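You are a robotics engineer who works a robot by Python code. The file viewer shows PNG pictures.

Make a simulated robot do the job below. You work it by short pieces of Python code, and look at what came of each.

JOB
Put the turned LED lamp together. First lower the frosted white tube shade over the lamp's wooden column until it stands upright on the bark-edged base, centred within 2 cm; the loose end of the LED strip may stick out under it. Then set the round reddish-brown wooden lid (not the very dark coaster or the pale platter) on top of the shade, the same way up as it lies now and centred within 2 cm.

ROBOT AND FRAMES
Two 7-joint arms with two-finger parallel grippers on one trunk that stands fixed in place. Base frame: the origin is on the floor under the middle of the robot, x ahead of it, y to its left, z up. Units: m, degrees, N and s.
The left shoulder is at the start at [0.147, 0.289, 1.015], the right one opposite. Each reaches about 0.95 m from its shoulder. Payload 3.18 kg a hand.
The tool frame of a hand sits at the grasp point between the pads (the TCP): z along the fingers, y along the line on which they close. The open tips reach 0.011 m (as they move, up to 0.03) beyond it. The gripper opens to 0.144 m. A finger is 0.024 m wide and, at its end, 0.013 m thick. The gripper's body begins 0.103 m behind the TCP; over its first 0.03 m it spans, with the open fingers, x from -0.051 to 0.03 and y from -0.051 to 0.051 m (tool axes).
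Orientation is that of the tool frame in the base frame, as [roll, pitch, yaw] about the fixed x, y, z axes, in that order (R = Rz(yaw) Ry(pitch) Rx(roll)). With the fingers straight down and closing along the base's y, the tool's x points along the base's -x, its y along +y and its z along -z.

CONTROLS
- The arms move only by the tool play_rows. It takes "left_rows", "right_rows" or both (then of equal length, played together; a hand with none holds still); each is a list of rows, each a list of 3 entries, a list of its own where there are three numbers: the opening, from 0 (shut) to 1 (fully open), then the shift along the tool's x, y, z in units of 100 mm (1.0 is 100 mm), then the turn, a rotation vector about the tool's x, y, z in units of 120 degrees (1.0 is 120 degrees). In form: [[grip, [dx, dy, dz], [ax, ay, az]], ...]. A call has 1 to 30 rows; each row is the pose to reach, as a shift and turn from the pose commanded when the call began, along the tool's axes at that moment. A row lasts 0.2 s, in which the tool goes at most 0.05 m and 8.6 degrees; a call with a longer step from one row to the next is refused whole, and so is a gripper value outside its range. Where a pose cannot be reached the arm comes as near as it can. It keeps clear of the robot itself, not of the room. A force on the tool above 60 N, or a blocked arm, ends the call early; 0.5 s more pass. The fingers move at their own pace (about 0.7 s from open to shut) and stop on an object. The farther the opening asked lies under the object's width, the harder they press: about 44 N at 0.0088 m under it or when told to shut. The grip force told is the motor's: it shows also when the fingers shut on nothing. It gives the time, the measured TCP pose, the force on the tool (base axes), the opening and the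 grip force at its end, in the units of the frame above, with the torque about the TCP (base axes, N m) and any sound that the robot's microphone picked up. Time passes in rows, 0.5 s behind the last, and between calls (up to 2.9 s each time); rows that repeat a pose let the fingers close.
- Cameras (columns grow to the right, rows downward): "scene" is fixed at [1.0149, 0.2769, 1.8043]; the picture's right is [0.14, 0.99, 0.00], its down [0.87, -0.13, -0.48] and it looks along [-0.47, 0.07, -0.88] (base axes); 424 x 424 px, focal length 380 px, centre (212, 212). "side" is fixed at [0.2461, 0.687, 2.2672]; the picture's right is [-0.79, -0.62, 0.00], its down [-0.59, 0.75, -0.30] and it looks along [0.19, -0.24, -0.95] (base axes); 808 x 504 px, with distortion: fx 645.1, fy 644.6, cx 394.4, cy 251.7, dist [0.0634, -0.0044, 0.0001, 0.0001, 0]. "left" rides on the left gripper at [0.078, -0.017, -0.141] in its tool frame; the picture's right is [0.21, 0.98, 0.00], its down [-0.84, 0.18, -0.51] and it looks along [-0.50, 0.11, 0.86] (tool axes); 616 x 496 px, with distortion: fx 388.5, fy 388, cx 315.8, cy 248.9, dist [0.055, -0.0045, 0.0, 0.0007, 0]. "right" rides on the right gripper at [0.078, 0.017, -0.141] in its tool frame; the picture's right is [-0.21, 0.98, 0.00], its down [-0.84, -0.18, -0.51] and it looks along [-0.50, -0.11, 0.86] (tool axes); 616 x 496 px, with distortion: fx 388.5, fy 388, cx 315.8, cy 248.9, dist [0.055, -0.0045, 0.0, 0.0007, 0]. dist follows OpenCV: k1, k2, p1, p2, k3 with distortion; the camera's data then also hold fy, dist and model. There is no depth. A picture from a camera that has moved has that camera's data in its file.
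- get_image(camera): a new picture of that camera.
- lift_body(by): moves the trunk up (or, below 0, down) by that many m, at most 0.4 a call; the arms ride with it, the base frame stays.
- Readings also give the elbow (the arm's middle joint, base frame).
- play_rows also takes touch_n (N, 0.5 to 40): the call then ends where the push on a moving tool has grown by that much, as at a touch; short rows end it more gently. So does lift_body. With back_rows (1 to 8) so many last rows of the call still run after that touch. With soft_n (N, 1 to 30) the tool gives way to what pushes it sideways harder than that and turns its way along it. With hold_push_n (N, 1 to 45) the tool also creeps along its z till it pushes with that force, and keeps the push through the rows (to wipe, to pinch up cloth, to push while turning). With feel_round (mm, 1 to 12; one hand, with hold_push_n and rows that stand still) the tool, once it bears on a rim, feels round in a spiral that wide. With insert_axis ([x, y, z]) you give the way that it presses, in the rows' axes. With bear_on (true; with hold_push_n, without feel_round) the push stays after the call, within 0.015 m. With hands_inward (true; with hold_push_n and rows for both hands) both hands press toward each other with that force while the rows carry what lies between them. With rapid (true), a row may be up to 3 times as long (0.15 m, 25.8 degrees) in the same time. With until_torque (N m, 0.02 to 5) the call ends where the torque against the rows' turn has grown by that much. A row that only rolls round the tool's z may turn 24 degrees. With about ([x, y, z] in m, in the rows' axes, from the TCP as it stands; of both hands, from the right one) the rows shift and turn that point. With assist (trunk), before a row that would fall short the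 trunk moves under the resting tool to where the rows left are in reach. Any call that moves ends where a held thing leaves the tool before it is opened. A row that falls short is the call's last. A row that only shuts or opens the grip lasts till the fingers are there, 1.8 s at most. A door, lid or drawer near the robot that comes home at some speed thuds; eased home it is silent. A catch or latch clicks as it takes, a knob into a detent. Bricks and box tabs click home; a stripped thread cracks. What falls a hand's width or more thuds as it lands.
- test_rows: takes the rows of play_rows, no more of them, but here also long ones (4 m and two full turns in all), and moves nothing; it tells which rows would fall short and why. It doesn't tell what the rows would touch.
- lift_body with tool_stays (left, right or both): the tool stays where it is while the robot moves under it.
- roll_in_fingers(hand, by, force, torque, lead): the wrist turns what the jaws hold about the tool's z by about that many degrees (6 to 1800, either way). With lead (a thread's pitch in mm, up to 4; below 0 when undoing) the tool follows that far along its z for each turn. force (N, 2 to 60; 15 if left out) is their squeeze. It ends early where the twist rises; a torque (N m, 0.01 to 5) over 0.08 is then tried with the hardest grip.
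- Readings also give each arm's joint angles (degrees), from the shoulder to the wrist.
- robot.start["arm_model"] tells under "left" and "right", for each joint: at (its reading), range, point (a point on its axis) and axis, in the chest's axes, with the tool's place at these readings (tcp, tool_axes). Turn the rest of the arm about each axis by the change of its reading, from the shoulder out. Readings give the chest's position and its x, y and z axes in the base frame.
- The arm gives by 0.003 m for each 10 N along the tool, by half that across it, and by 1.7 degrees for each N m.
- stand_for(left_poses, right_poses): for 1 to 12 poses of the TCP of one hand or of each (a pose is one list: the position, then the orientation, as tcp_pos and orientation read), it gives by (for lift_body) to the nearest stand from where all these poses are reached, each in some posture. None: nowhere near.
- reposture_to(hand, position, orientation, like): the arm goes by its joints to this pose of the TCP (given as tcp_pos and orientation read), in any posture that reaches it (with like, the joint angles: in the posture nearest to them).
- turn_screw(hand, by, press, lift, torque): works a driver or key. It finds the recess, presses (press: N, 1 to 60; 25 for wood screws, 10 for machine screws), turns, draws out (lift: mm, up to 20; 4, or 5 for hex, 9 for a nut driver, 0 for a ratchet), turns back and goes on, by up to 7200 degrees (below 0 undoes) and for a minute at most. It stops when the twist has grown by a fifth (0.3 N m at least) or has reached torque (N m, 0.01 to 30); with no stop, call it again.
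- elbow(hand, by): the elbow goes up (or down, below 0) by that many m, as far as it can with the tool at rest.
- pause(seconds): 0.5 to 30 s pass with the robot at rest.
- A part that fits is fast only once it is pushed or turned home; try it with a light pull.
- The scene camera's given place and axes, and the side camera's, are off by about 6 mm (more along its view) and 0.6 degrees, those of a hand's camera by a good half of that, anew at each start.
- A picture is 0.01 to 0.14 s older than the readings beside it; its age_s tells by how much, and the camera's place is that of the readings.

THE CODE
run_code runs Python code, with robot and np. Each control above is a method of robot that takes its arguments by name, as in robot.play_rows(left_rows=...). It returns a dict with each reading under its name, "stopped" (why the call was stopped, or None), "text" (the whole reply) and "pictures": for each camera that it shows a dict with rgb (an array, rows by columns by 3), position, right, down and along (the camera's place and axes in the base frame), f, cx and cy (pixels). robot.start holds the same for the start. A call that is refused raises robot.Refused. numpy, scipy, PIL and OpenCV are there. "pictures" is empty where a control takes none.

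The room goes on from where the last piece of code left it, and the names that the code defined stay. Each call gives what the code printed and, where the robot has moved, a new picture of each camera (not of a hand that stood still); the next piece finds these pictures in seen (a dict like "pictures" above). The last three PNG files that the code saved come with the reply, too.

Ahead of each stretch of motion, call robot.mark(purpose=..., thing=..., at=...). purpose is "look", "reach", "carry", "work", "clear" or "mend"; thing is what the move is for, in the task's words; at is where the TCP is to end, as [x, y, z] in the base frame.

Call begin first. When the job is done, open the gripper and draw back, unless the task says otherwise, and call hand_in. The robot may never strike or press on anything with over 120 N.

Request:
begin()

```text
The code runs in /workdir/runs/start0.
time: 0.0
left_tcp_pos: [0.3931, 0.5108, 1.2133]
left_orientation: [-180.0, 0.0, -179.9]
left_wrist_force: [0.3, -0.3, 0.4]
left_torque: [-0.04, 0.01, 0.04]
left_gripper_width: 0.1441
left_grasp_force: 0.1
left_joint angles: [44.6, 146.7, 2.1, 85.0, -92.1, 145.7, 120.6]
left_elbow: [0.091, 0.4894, 1.3158]
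right_tcp_pos: [0.4193, 0.0092, 1.2039]
right_orientation: [179.8, 0.0, 180.0]
right_wrist_force: [0.4, -0.3, -0.8]
right_torque: [-0.02, -0.01, 0.0]
right_gripper_width: 0.1441
right_grasp_force: 0.0
right_joint angles: [169.6, 4.8, -79.6, 73.9, -100.7, 147.8, -155.3]
right_elbow: [0.3717, -0.2893, 1.3034]
trunk travel left (down, up): [-0.103, 0.266]
chest position: [0.1283, 0.0016, 1.0242]
chest axes: [[0.8811, 0.0004, -0.4729], [-0.0004, 1.0, 0.0], [0.4729, 0.0002, 0.8811]]
at 0 s; pictures: scene, right, left, side
```

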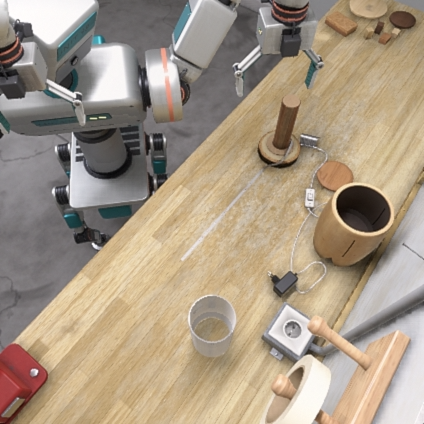

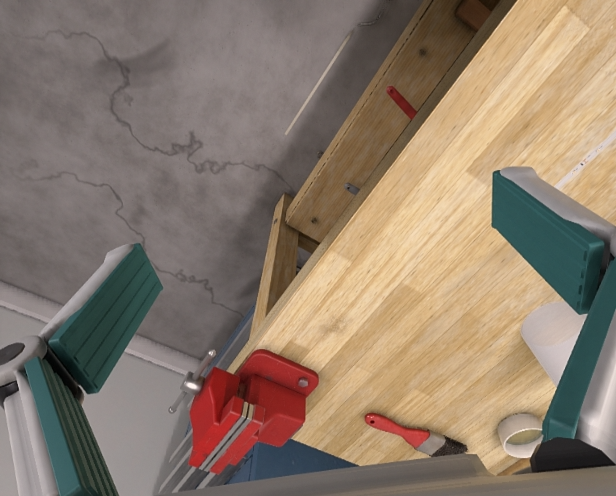

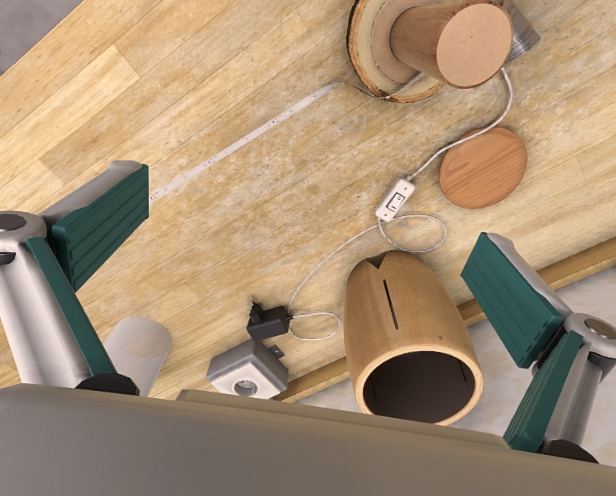

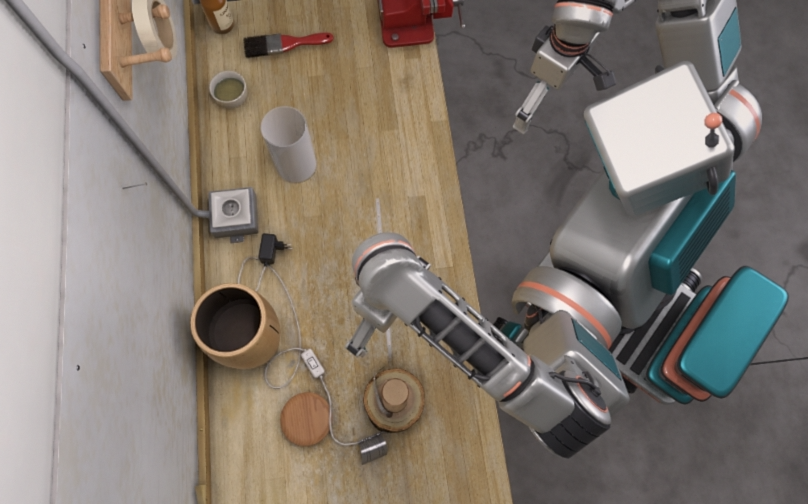

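```python
from PIL import Image
import cv2
S=robot.start
print(S.keys())
for k,p in S['pictures'].items():
    print(k,{a:(b if a!='rgb' else b.shape) for a,b in p.items()})
print(S['arm_model'])
def crop(p,box,scale,name):
    im=Image.fromarray(np.asarray(p['rgb']).astype(np.uint8)).crop(box)
    im=im.resize((int(im.width*scale),int(im.height*scale)),Image.BICUBIC)
    im.save(name)
P0=S['pictures']
crop(P0['scene'],(150,70,424,424),3.2,'a.png')
crop(P0['side'],(180,60,480,504),2.6,'b.png')
crop(P0['left'],(300,0,616,260),3.5,'c.png')
```

```text
dict_keys(['stopped', 'text', 'time', 'left_tcp_pos', 'left_orientation', 'left_wrist_force', 'left_torque', 'left_gripper_width', 'left_grasp_force', 'left_joint angles', 'left_elbow', 'right_tcp_pos', 'right_orientation', 'right_wrist_force', 'right_torque', 'right_gripper_width', 'right_grasp_force', 'right_joint angles', 'right_elbow', 'trunk travel left (down, up)', 'chest position', 'chest axes', 'pictures', 'arm_model'])
scene {'position': array([1.0149, 0.2769, 1.8043]), 'right': array([0.1432, 0.9897, 0.    ]), 'down': array([ 0.8692, -0.1257, -0.4783]), 'along': array([-0.4734,  0.0685, -0.8782]), 'f': 380.2, 'cx': 212.0, 'cy': 212.0, 'age_s': 0.048, 'rgb': (424, 424, 3)}
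right {'position': array([0.3424, 0.026 , 1.345 ]), 'right': array([0.2086, 0.978 , 0.0011]), 'down': array([ 0.8434, -0.1805,  0.506 ]), 'along': array([ 0.4951, -0.1047, -0.8625]), 'f': 388.5, 'cx': 315.8, 'cy': 248.9, 'fy': 388.0, 'dist': array([ 0.055 , -0.0045,  0.    ,  0.0007,  0.    ]), 'model': 'radial', 'age_s': 0.031, 'rgb': (496, 616, 3)}
left {'position': array([0.3152, 0.4941, 1.3554]), 'right': array([-0.2098,  0.9778,  0.    ]), 'down': array([0.843 , 0.1808, 0.5066]), 'along': array([ 0.4954,  0.1063, -0.8622]), 'f': 388.5, 'cx': 315.8, 'cy': 248.9, 'fy': 388.0, 'dist': array([ 0.055 , -0.0045,  0.    ,  0.0007,  0.    ]), 'model': 'radial', 'age_s': 0.042, 'rgb': (496, 616, 3)}
side {'position': array([0.2461, 0.687 , 2.2672]), 'right': array([-0.7855, -0.6189,  0.    ]), 'down': array([-0.59  ,  0.7489, -0.3017]), 'along': array([ 0.1867, -0.237 , -0.9534]), 'f': 645.1, 'cx': 394.4, 'cy': 251.7, 'fy': 644.6, 'dist': array([ 0.0634, -0.0044,  0.0001,  0.0001,  0.    ]), 'model': 'radial', 'age_s': 0.056, 'rgb': (504, 808, 3)}
{'left': {'at': [44.56, 146.67, 2.09, 84.95, -92.11, 145.72, 120.59], 'range': [[-66.0, 170.0], [-23.0, 147.0], [-147.0, 147.0], [2.0, 144.0], [-164.0, 164.0], [-164.0, 164.0], [-172.0, 172.0]], 'point': [[0.02, 0.2156, 0.0], [0.02, 0.2886, 0.0], [-0.044, 0.3486, 0.065], [-0.1715, 0.4876, 0.2391], [-0.1225, 0.5068, 0.3379], [0.0246, 0.5109, 0.5127], [0.0506, 0.5109, 0.4643]], 'axis': [[0.0, -1.0, 0.0], [0.7126, 0.0, 0.7016], [0.5862, -0.5494, -0.5954], [0.4112, 0.835, -0.3657], [-0.6438, -0.018, -0.765], [-0.8936, 0.4402, 0.0878], [-0.4731, 0.0001, 0.881]], 'slides': [False, False, False, False, False, False, False], 'tcp': [0.1433, 0.5108, 0.2916], 'tool_axes': [[-0.881, -0.0006, -0.4731], [-0.0005, 1.0, -0.0004], [0.4731, -0.0001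, -0.881]]}, 'right': {'at': [169.6, 4.79, -79.58, 73.89, -100.75, 147.85, -155.32], 'range': [[-66.0, 170.0], [-23.0, 147.0], [-147.0, 147.0], [2.0, 144.0], [-164.0, 164.0], [-164.0, 164.0], [-172.0, 172.0]], 'point': [[0.02, -0.2156, 0.0], [0.02, -0.2886, 0.0], [0.0397, -0.2977, 0.107], [0.0804, -0.2883, 0.3603], [0.0758, -0.2006, 0.4297], [0.0514, 0.0093, 0.5168], [0.0774, 0.0093, 0.4683]], 'axis': [[0.0, -1.0, 0.0], [0.9836, 0.0, -0.1806], [0.1799, -0.0835, 0.9801], [-0.9701, -0.1802, 0.1628], [-0.1066, 0.9184, 0.381], [-0.0823, 0.7881, -0.61], [0.4723, 0.0017, -0.8815]], 'slides': [False, False, False, False, False, False, False], 'tcp': [0.1699, 0.0097, 0.2955], 'tool_axes': [[-0.8815, 0.0012, -0.4723], [0.0003, 1.0, 0.002], [0.4723, 0.0017, -0.8815]]}}
at 0 s; pictures: a.png, b.png, c.png
```

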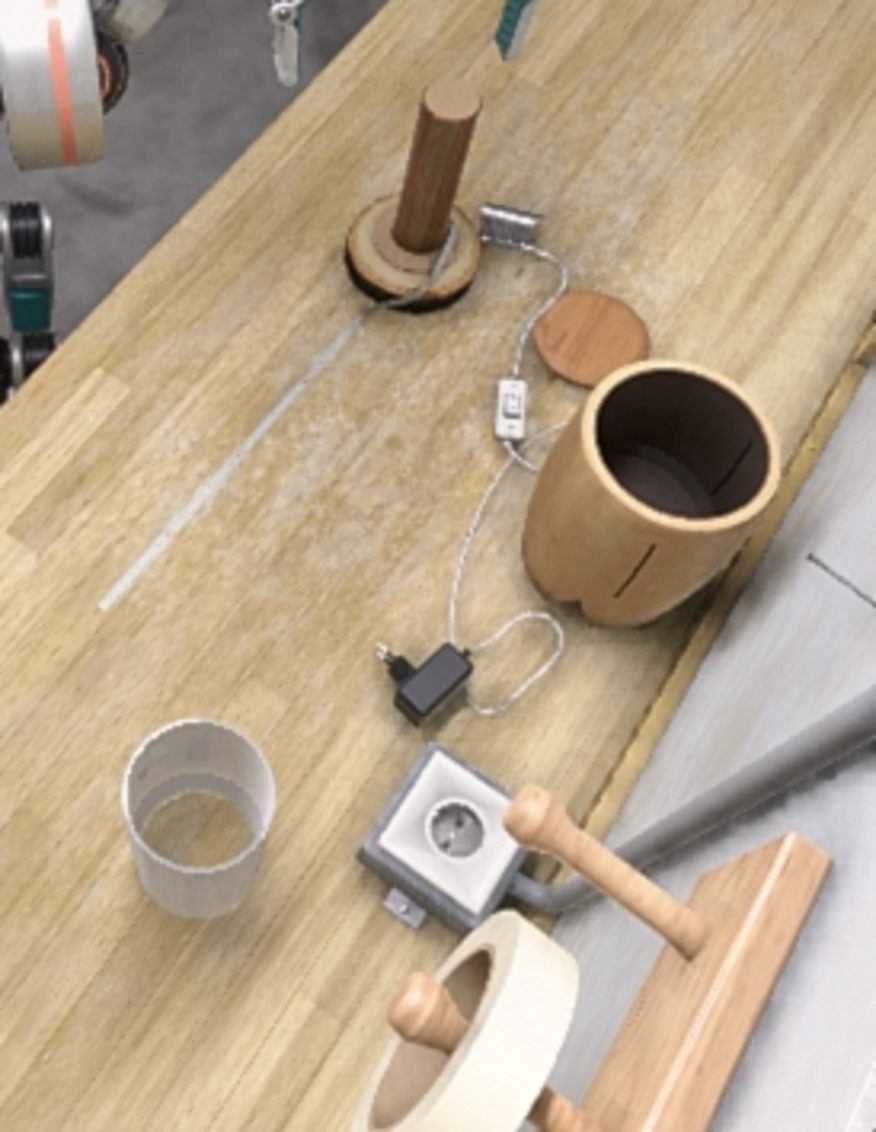

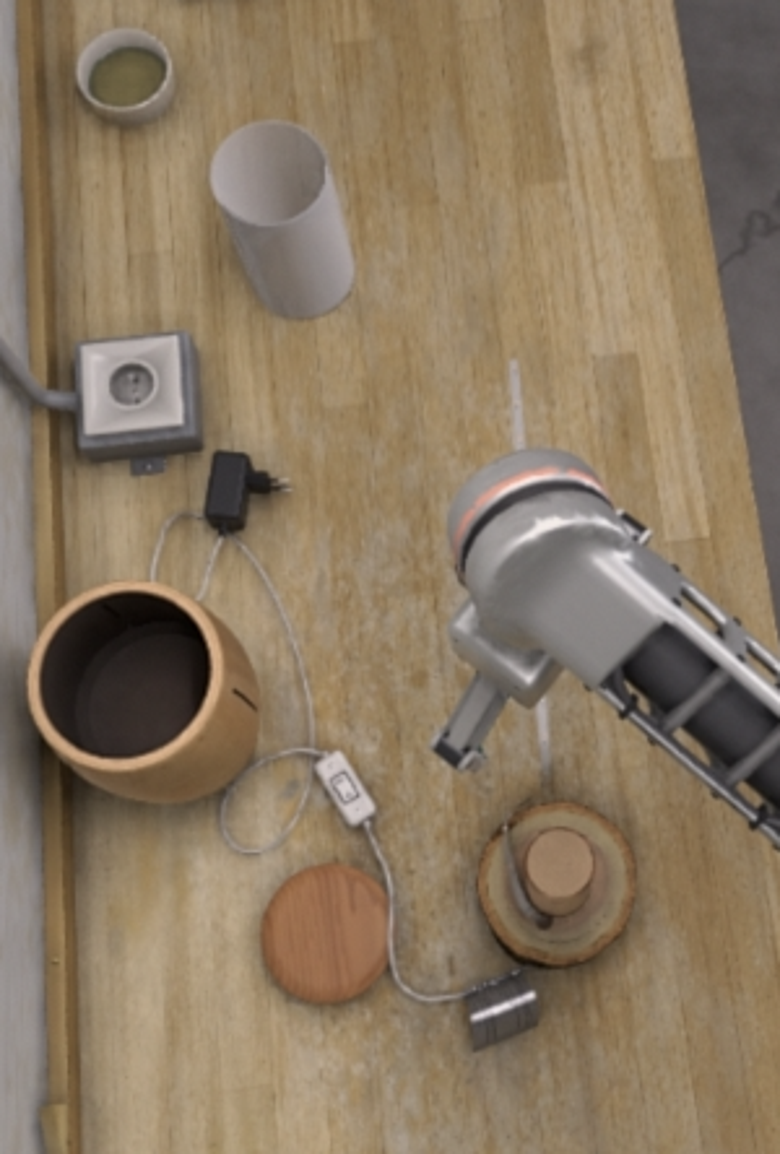

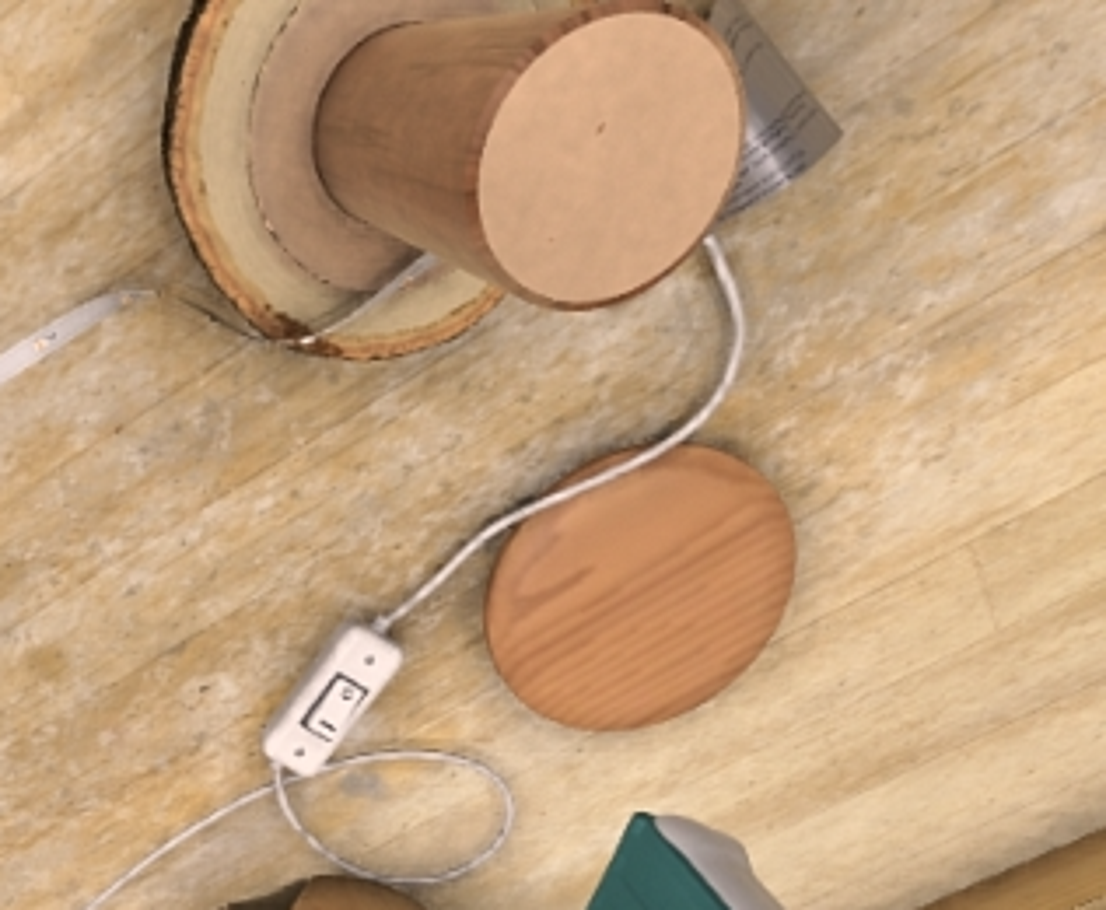

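```python
def K(p): return np.array([[p['f'],0,p['cx']],[0,p.get('fy',p['f']),p['cy']],[0,0,1.]])
def D(p): return np.array(p.get('dist',np.zeros(5)),float)
def Rc(p):
    R=np.array([p['right'],p['down'],p['along']],float)
    u,s,vt=np.linalg.svd(R); return u@vt
def ray(p,uv):
    n=cv2.undistortPoints(np.array([[uv]],float),K(p),D(p))[0,0]
    d=Rc(p).T@np.array([n[0],n[1],1.]); return np.array(p['position'],float),d/np.linalg.norm(d)
def proj(p,X):
    X=np.atleast_2d(np.array(X,float)); c=(X-np.array(p['position']))@Rc(p).T
    return cv2.projectPoints(c,np.zeros(3),np.zeros(3),K(p),D(p))[0][:,0]
def onz(p,uv,z):
    o,d=ray(p,uv); return o+d*(z-o[2])/d[2]
def tri(obs):
    A=np.zeros((3,3));b=np.zeros(3);rs=[]
    for p,uv in obs:
        o,d=ray(p,uv);M=np.eye(3)-np.outer(d,d);A+=M;b+=M@o;rs.append((o,M))
    X=np.linalg.solve(A,b);return X,[float(np.linalg.norm(M@(X-o))) for o,M in rs]
from PIL import ImageDraw
def gcrop(p,box,scale,name,curves=(),step=10,grid=True):
    im=Image.fromarray(np.asarray(p['rgb']).astype(np.uint8)).crop(box)
    im=im.resize((int(im.width*scale),int(im.height*scale)),Image.BICUBIC)
    d=ImageDraw.Draw(im)
    f=lambda u,v:((u+0.5-box[0])*scale,(v+0.5-box[1])*scale)
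    if grid:
        for u in range((box[0]//step+1)*step,box[2],step):
            x=f(u,0)[0]; d.line([(x,0),(x,8)],fill=(0,0,255)); d.text((x+2,8),str(u),fill=(0,0,255))
        for v in range((box[1]//step+1)*step,box[3],step):
            y=f(0,v)[1]; d.line([(0,y),(8,y)],fill=(0,0,255)); d.text((10,y-5),str(v),fill=(0,0,255))
    for c,col in curves:
        uv=proj(p,c)
        for u,v in uv:
            x,y=f(u,v); d.ellipse([x-1,y-1,x+1,y+1],fill=col)
    im.save(name)
gcrop(P0['scene'],(245,85,365,205),8,'a.png')
gcrop(P0['side'],(270,340,440,480),6,'b.png')
gcrop(P0['scene'],(170,280,260,370),10,'c.png')
```

```text
at 0 s; pictures: a.png, b.png, c.png
```

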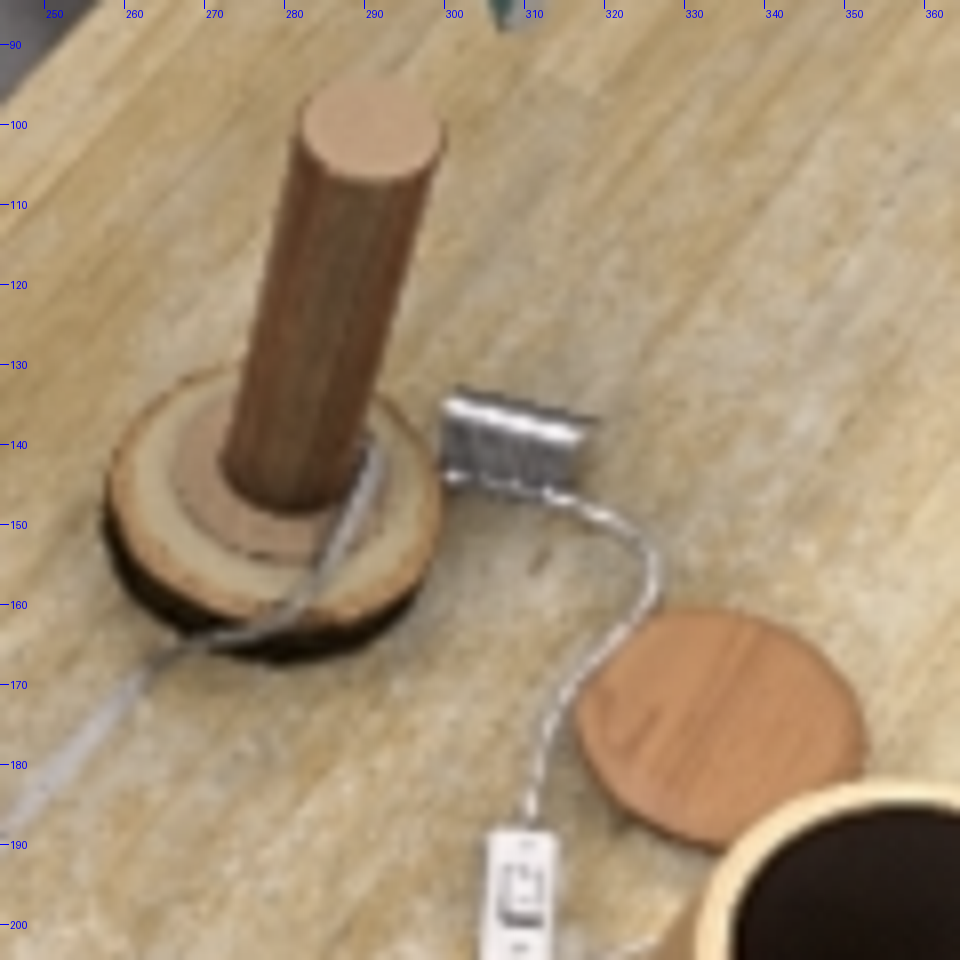

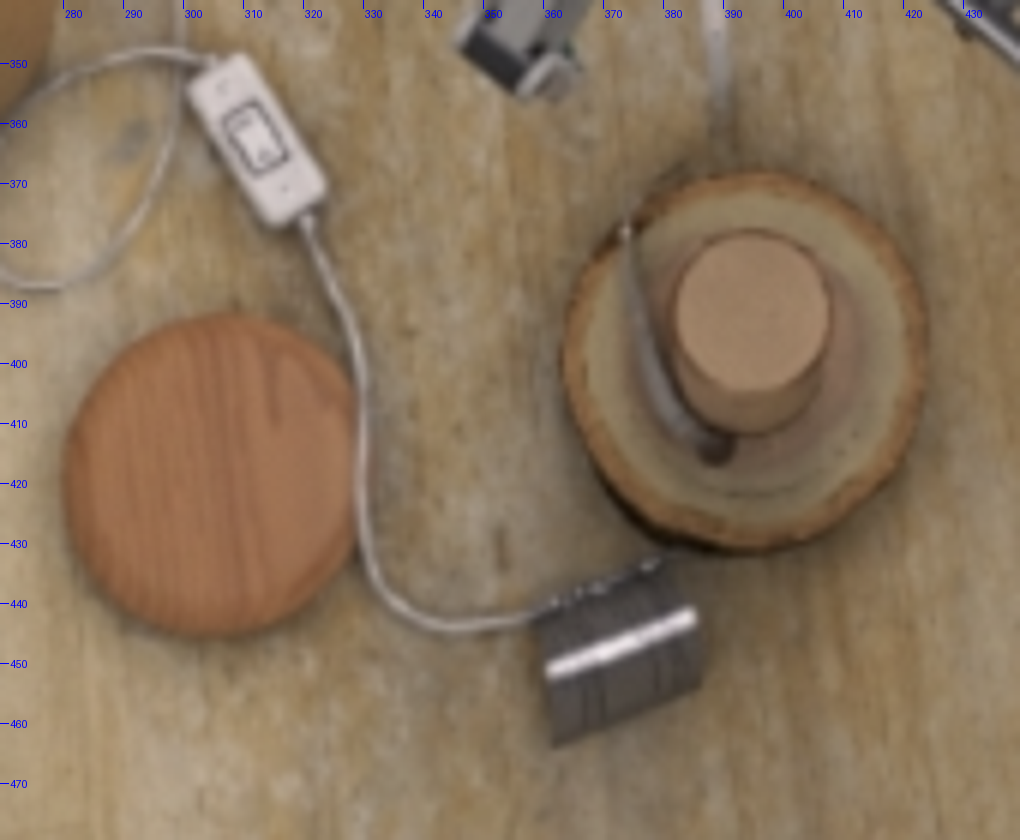

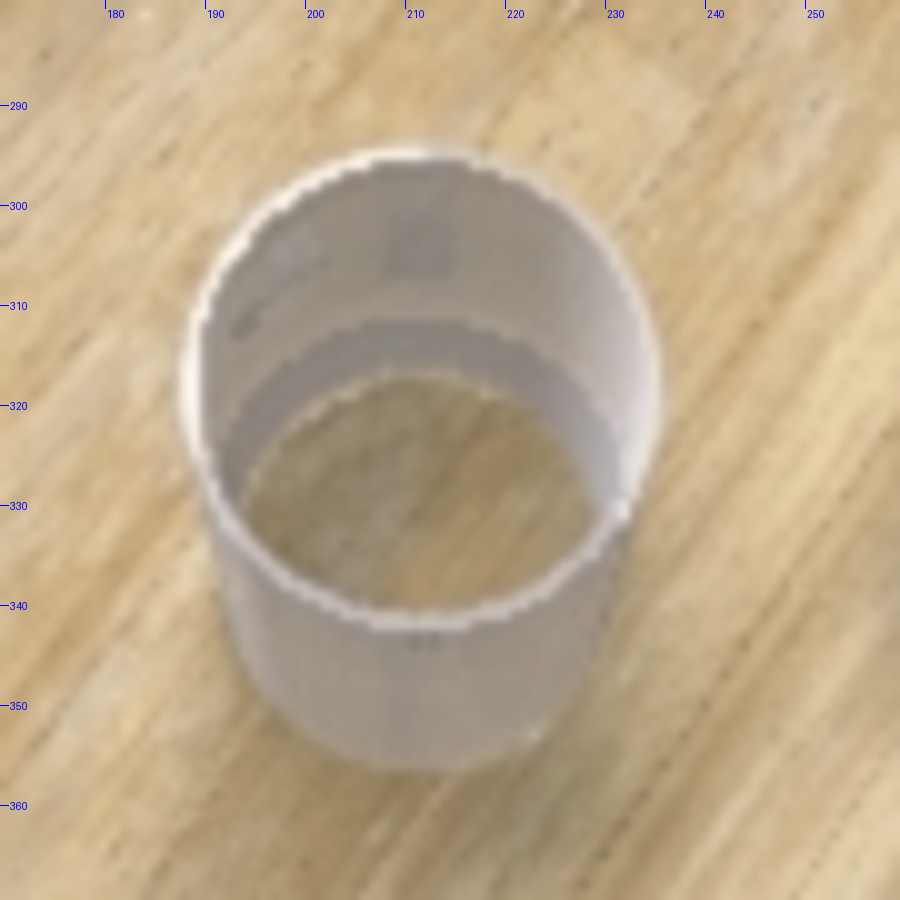

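```python
gcrop(P0['side'],(245,95,335,195),9,'a.png')
gcrop(P0['left'],(90,300,190,400),9,'b.png')
gcrop(P0['right'],(500,280,616,420),7,'c.png')
sc,sd,L0,R0=P0['scene'],P0['side'],P0['left'],P0['right']
print('coltop',tri([(sc,(291,100.5)),(sd,(395,391.3)),(L0,(300+610/3.5-.5,157/3.5-.5))]))
print('lid',tri([(sc,(334.5,175.7)),(sd,(305.5,418.3)),(L0,(300+641/3.5-.5,586/3.5-.5))]))
print('switch',tri([(sc,(309.7,196.3)),(sd,(312.3,362.3)),(L0,(300+334/3.5-.5,707/3.5-.5))]))
print('stripend',tri([(sc,(150+103/3.2-.5,70+607/3.2-.5)),(sd,(180+514/2.6-.5,60+360/2.6-.5))]))
print('tubetop',tri([(sc,(211.5,318.2)),(sd,(180+270/2.6-.5,60+173/2.6-.5))]))
print('tubebot',tri([(sc,(211.3,336.5)),(sd,(180+305/2.6-.5,60+272/2.6-.5))]))
print('base',tri([(sc,(278.7,146)),(sd,(393.7,399.7))]))
```

```text
coltop (array([0.31193792, 0.59536706, 1.06195169]), [0.005298528120442786, 0.003955714389334462, 0.004261464696336816])
lid (array([0.4360994 , 0.73860353, 0.8579129 ]), [0.007440788534721107, 0.006149962079735454, 0.0043340947595845135])
switch (array([0.50103196, 0.64118673, 0.86702793]), [0.006386004865743824, 0.004918143691906059, 0.0024430132923397288])
stripend (array([0.63532691, 0.25373196, 0.85636034]), [0.0034223039440899206, 0.0034223039440899306])
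tubetop (array([0.84232951, 0.30459183, 1.04019263]), [0.0038611421590419963, 0.0038611421590420717])
tubebot (array([0.84237714, 0.30350764, 0.85131648]), [0.0034812074502248505, 0.0034812074502247434])
base (array([0.31496275, 0.59241908, 0.87128396]), [0.006565801625194079, 0.0065658016251942146])
at 0 s; pictures: a.png, b.png, c.png
```

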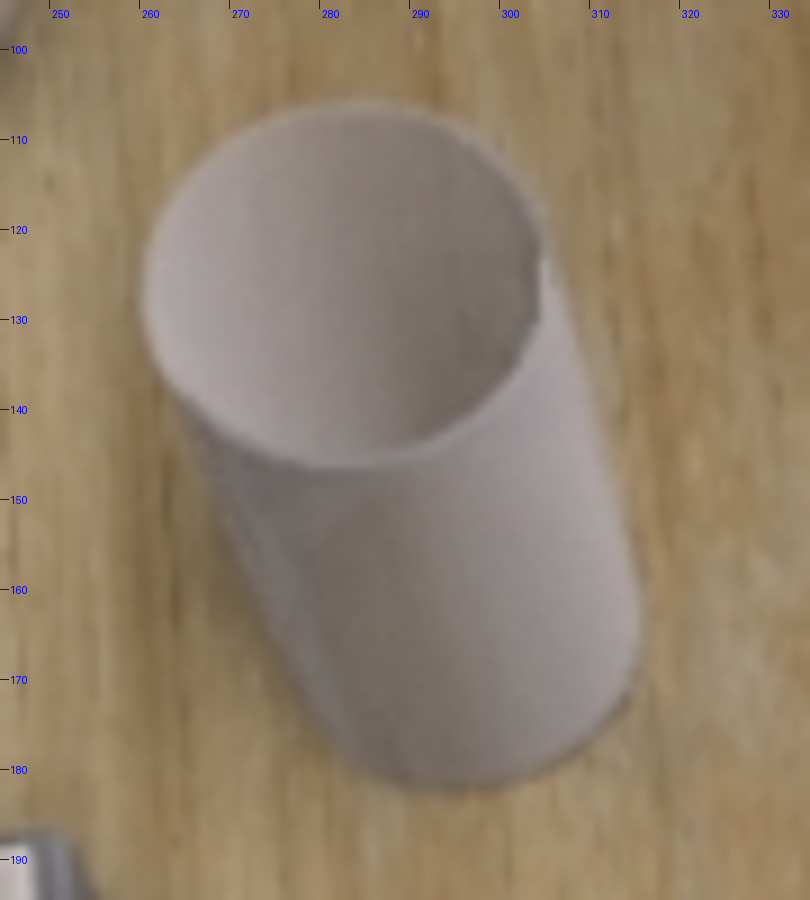

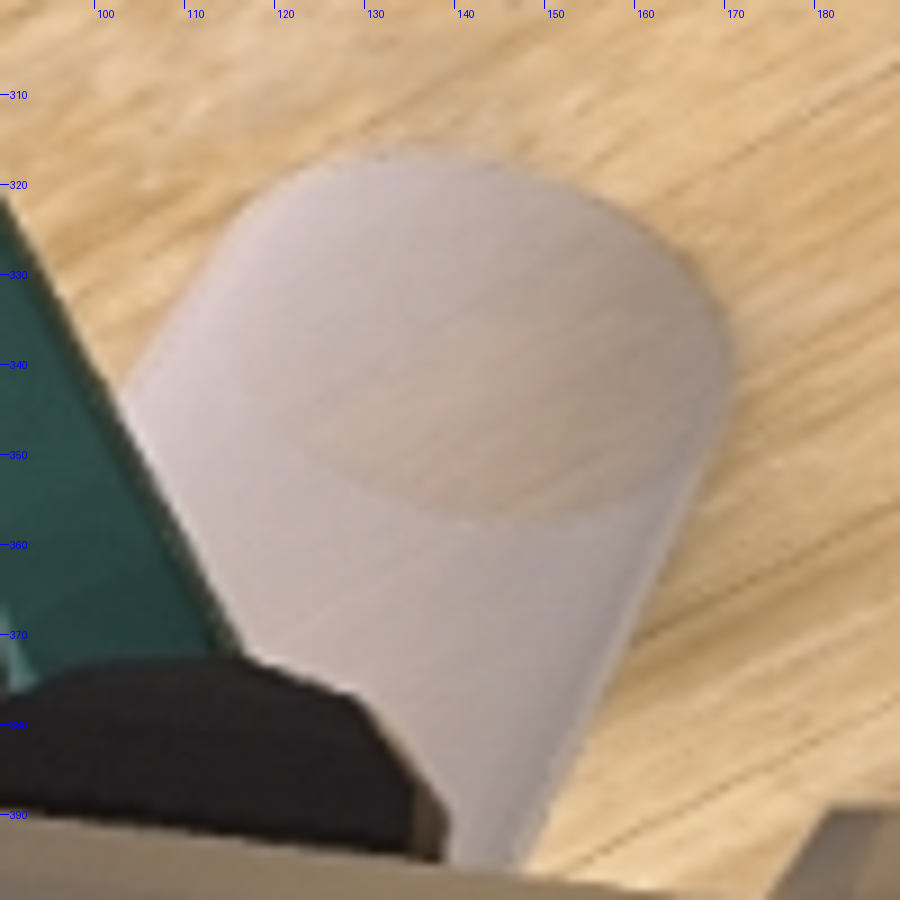

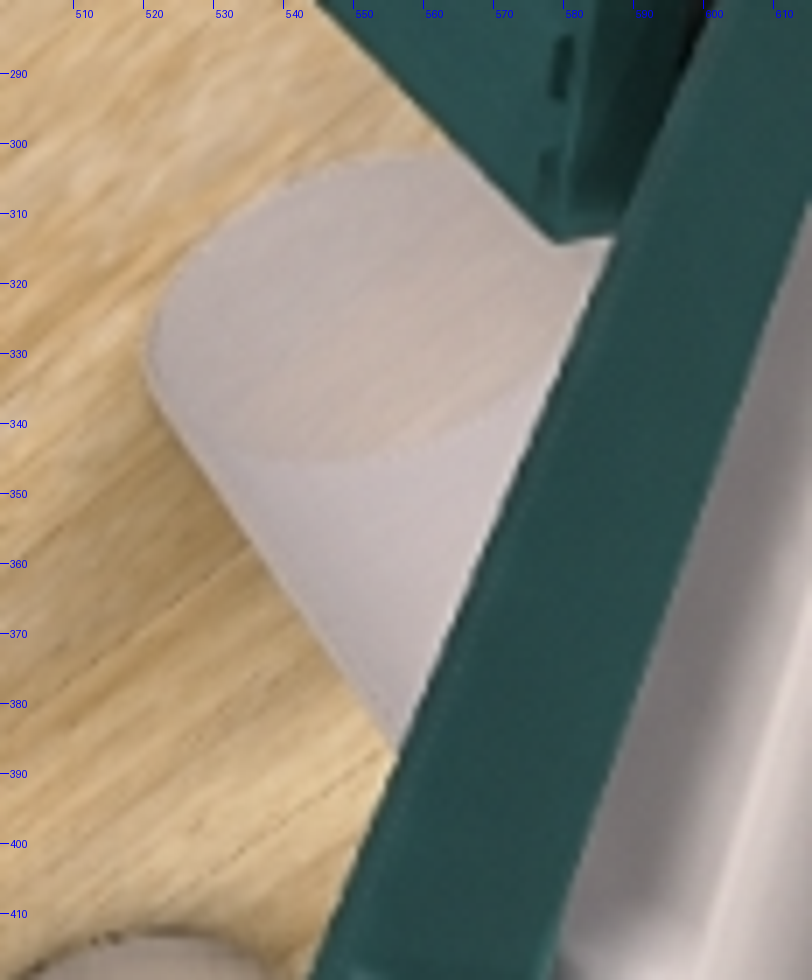

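```python
gcrop(P0['side'],(180,0,480,130),3.6,'a.png',step=20)
gcrop(P0['right'],(180,280,616,496),2.6,'b.png',step=20)
gcrop(P0['left'],(130,160,470,420),3.2,'c.png',step=20)
```

```text
at 0 s; pictures: a.png, b.png, c.png
```

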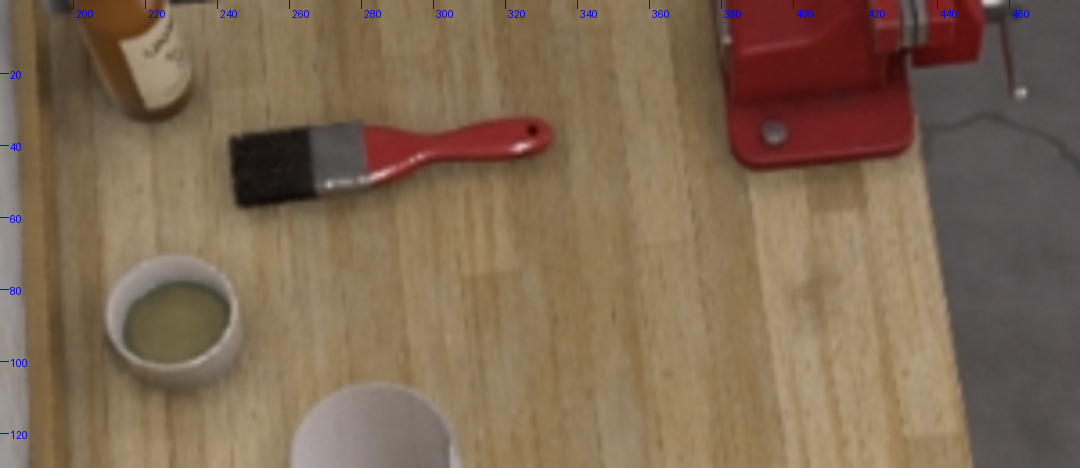

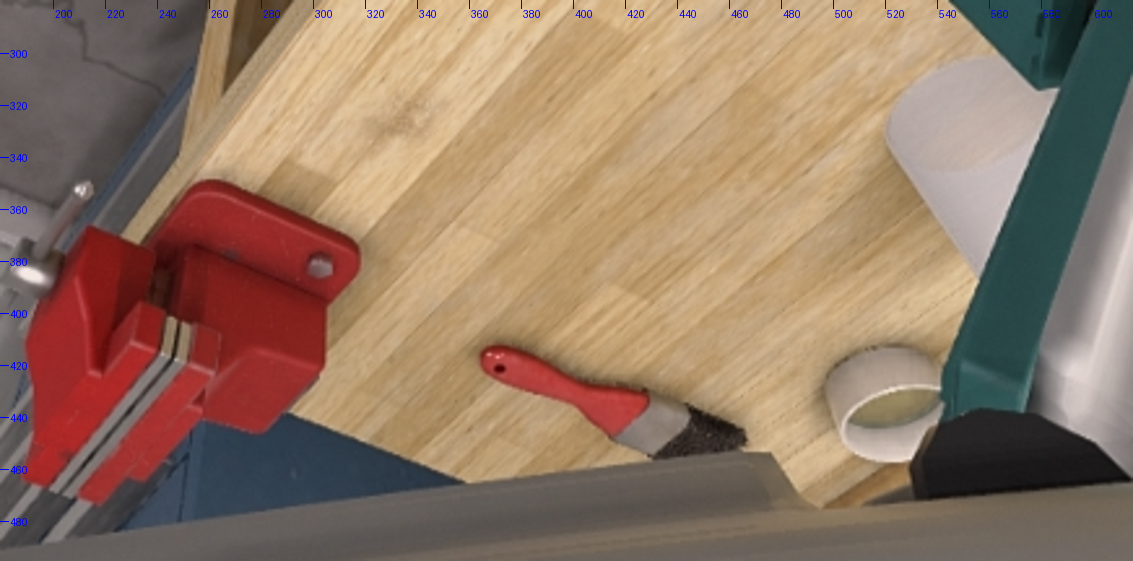

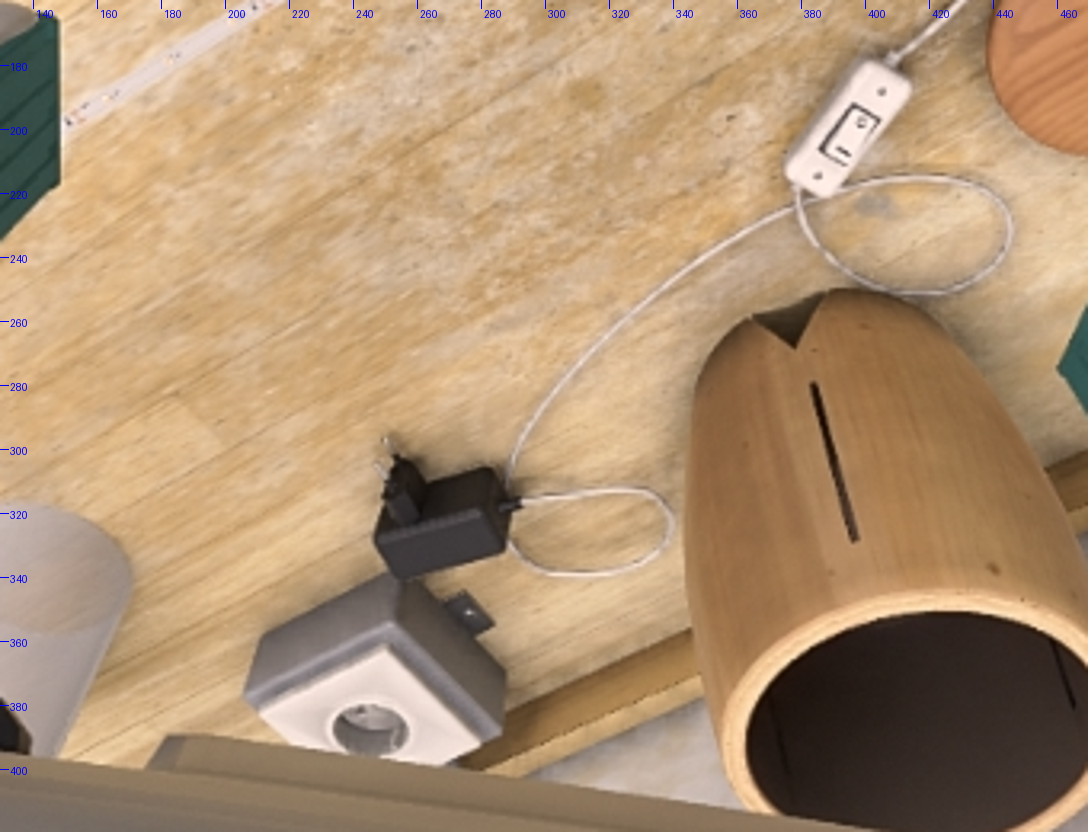

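```python
gcrop(P0['side'],(190,170,340,290),7,'a.png',step=10)
gcrop(P0['scene'],(240,240,350,370),7,'b.png',step=10)
gcrop(P0['scene'],(0,320,110,424),7,'c.png',step=10)
```

```text
at 0 s; pictures: a.png, b.png, c.png
```

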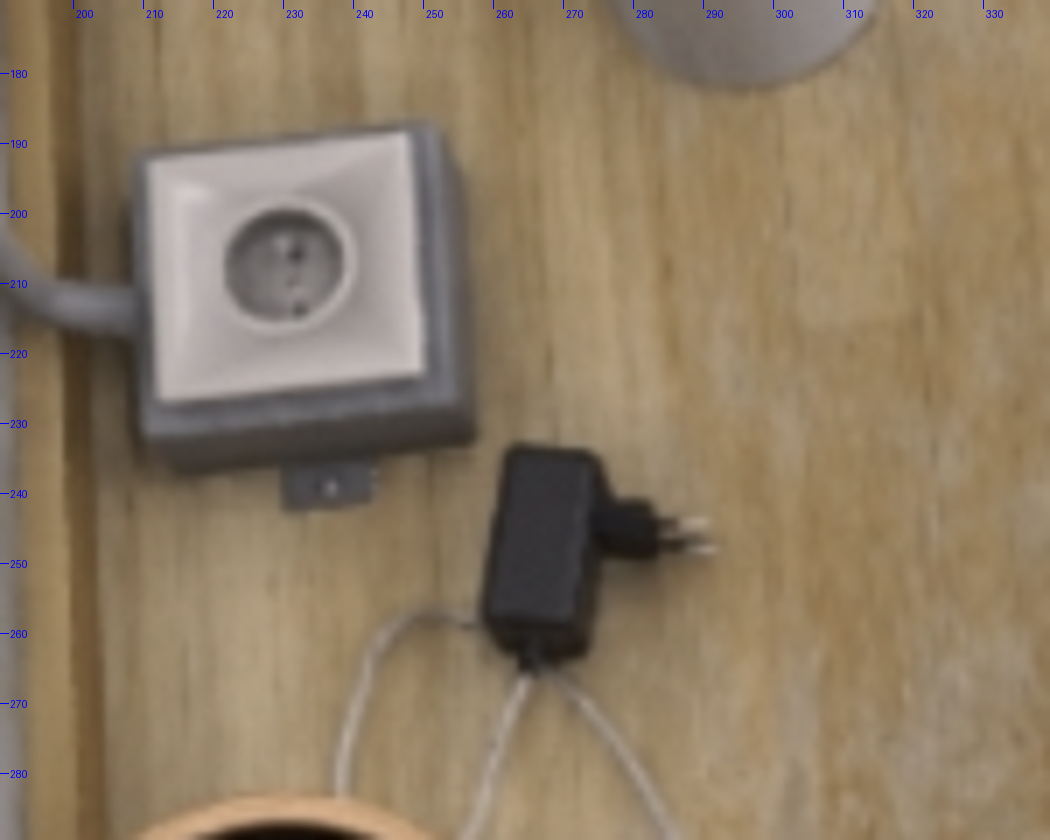

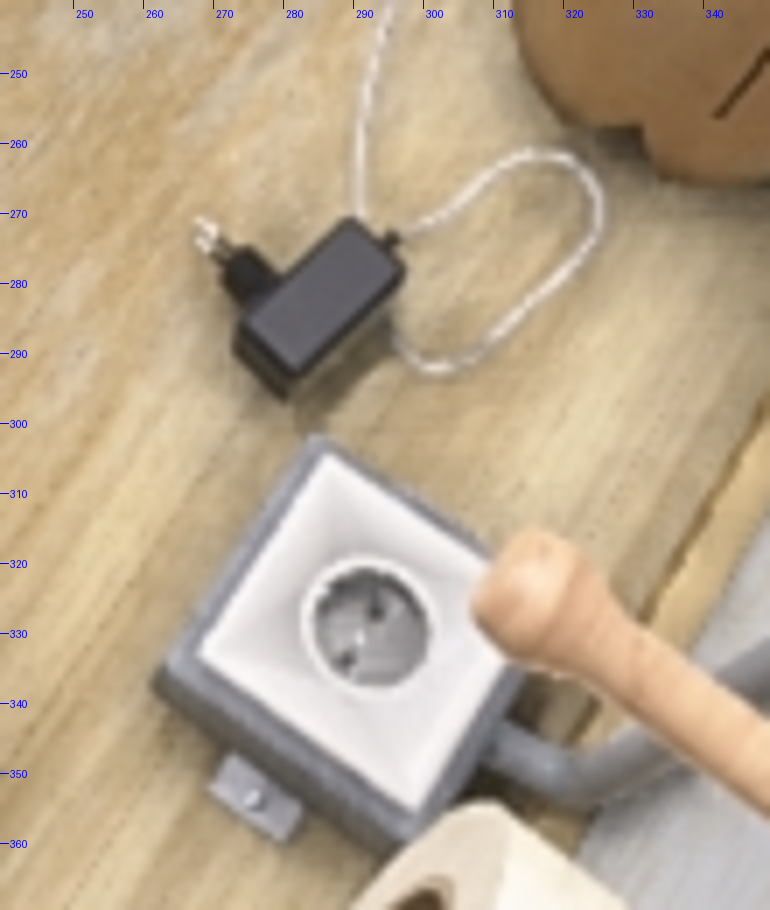

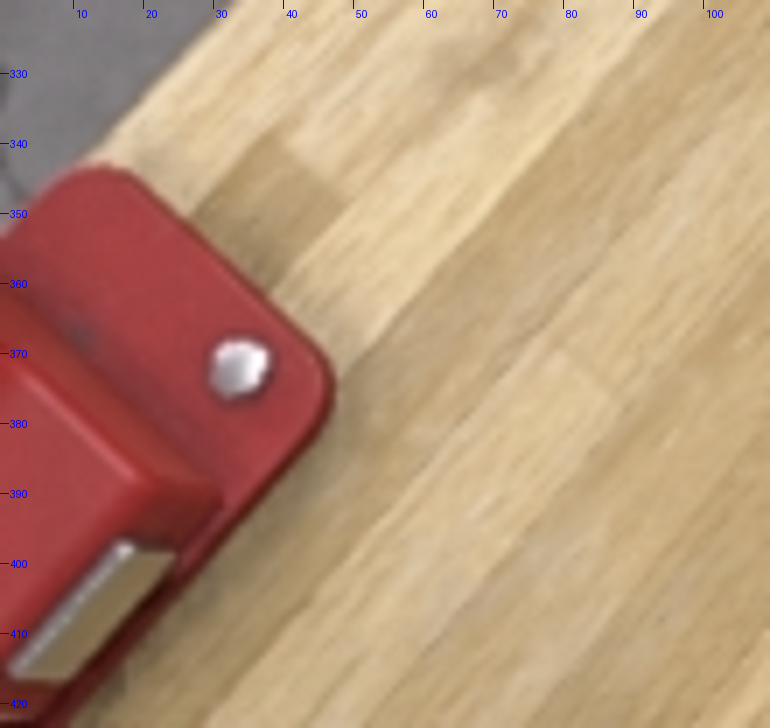

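```python
from scipy.optimize import least_squares
from scipy.spatial.transform import Rotation as Rot
def ortho(p,z,x0,x1,y0,y1,res):
    xs=np.arange(x0,x1,res);ys=np.arange(y0,y1,res)
    X,Y=np.meshgrid(xs,ys,indexing='ij')
    W=np.stack([X.ravel(),Y.ravel(),np.full(X.size,z)],1)
    c=(W-np.array(p['position']))@Rc(p).T
    n=c[:,:2]/c[:,2:3]; k=D(p); r2=(n**2).sum(1)
    rad=1+k[0]*r2+k[1]*r2**2
    xd=n[:,0]*rad+2*k[2]*n[:,0]*n[:,1]+k[3]*(r2+2*n[:,0]**2)
    yd=n[:,1]*rad+k[2]*(r2+2*n[:,1]**2)+2*k[3]*n[:,0]*n[:,1]
    u=xd*p['f']+p['cx'];v=yd*p.get('fy',p['f'])+p['cy']
    bad=(c[:,2]<0.02)|(r2>2)
    u[bad]=-10;v[bad]=-10
    return cv2.remap(np.asarray(p['rgb']).astype(np.uint8),u.reshape(X.shape).astype(np.float32),v.reshape(X.shape).astype(np.float32),cv2.INTER_CUBIC)
ext=(0.1,1.15,-0.2,1.0);res=0.0015
O={k:ortho(P0[k],0.85,*ext,res) for k in P0}
Image.fromarray(np.vstack([np.hstack([O['scene'],O['side']]),np.hstack([O['left'],O['right']])])).save('a.png')
```

```text
at 0 s; pictures: a.png
```

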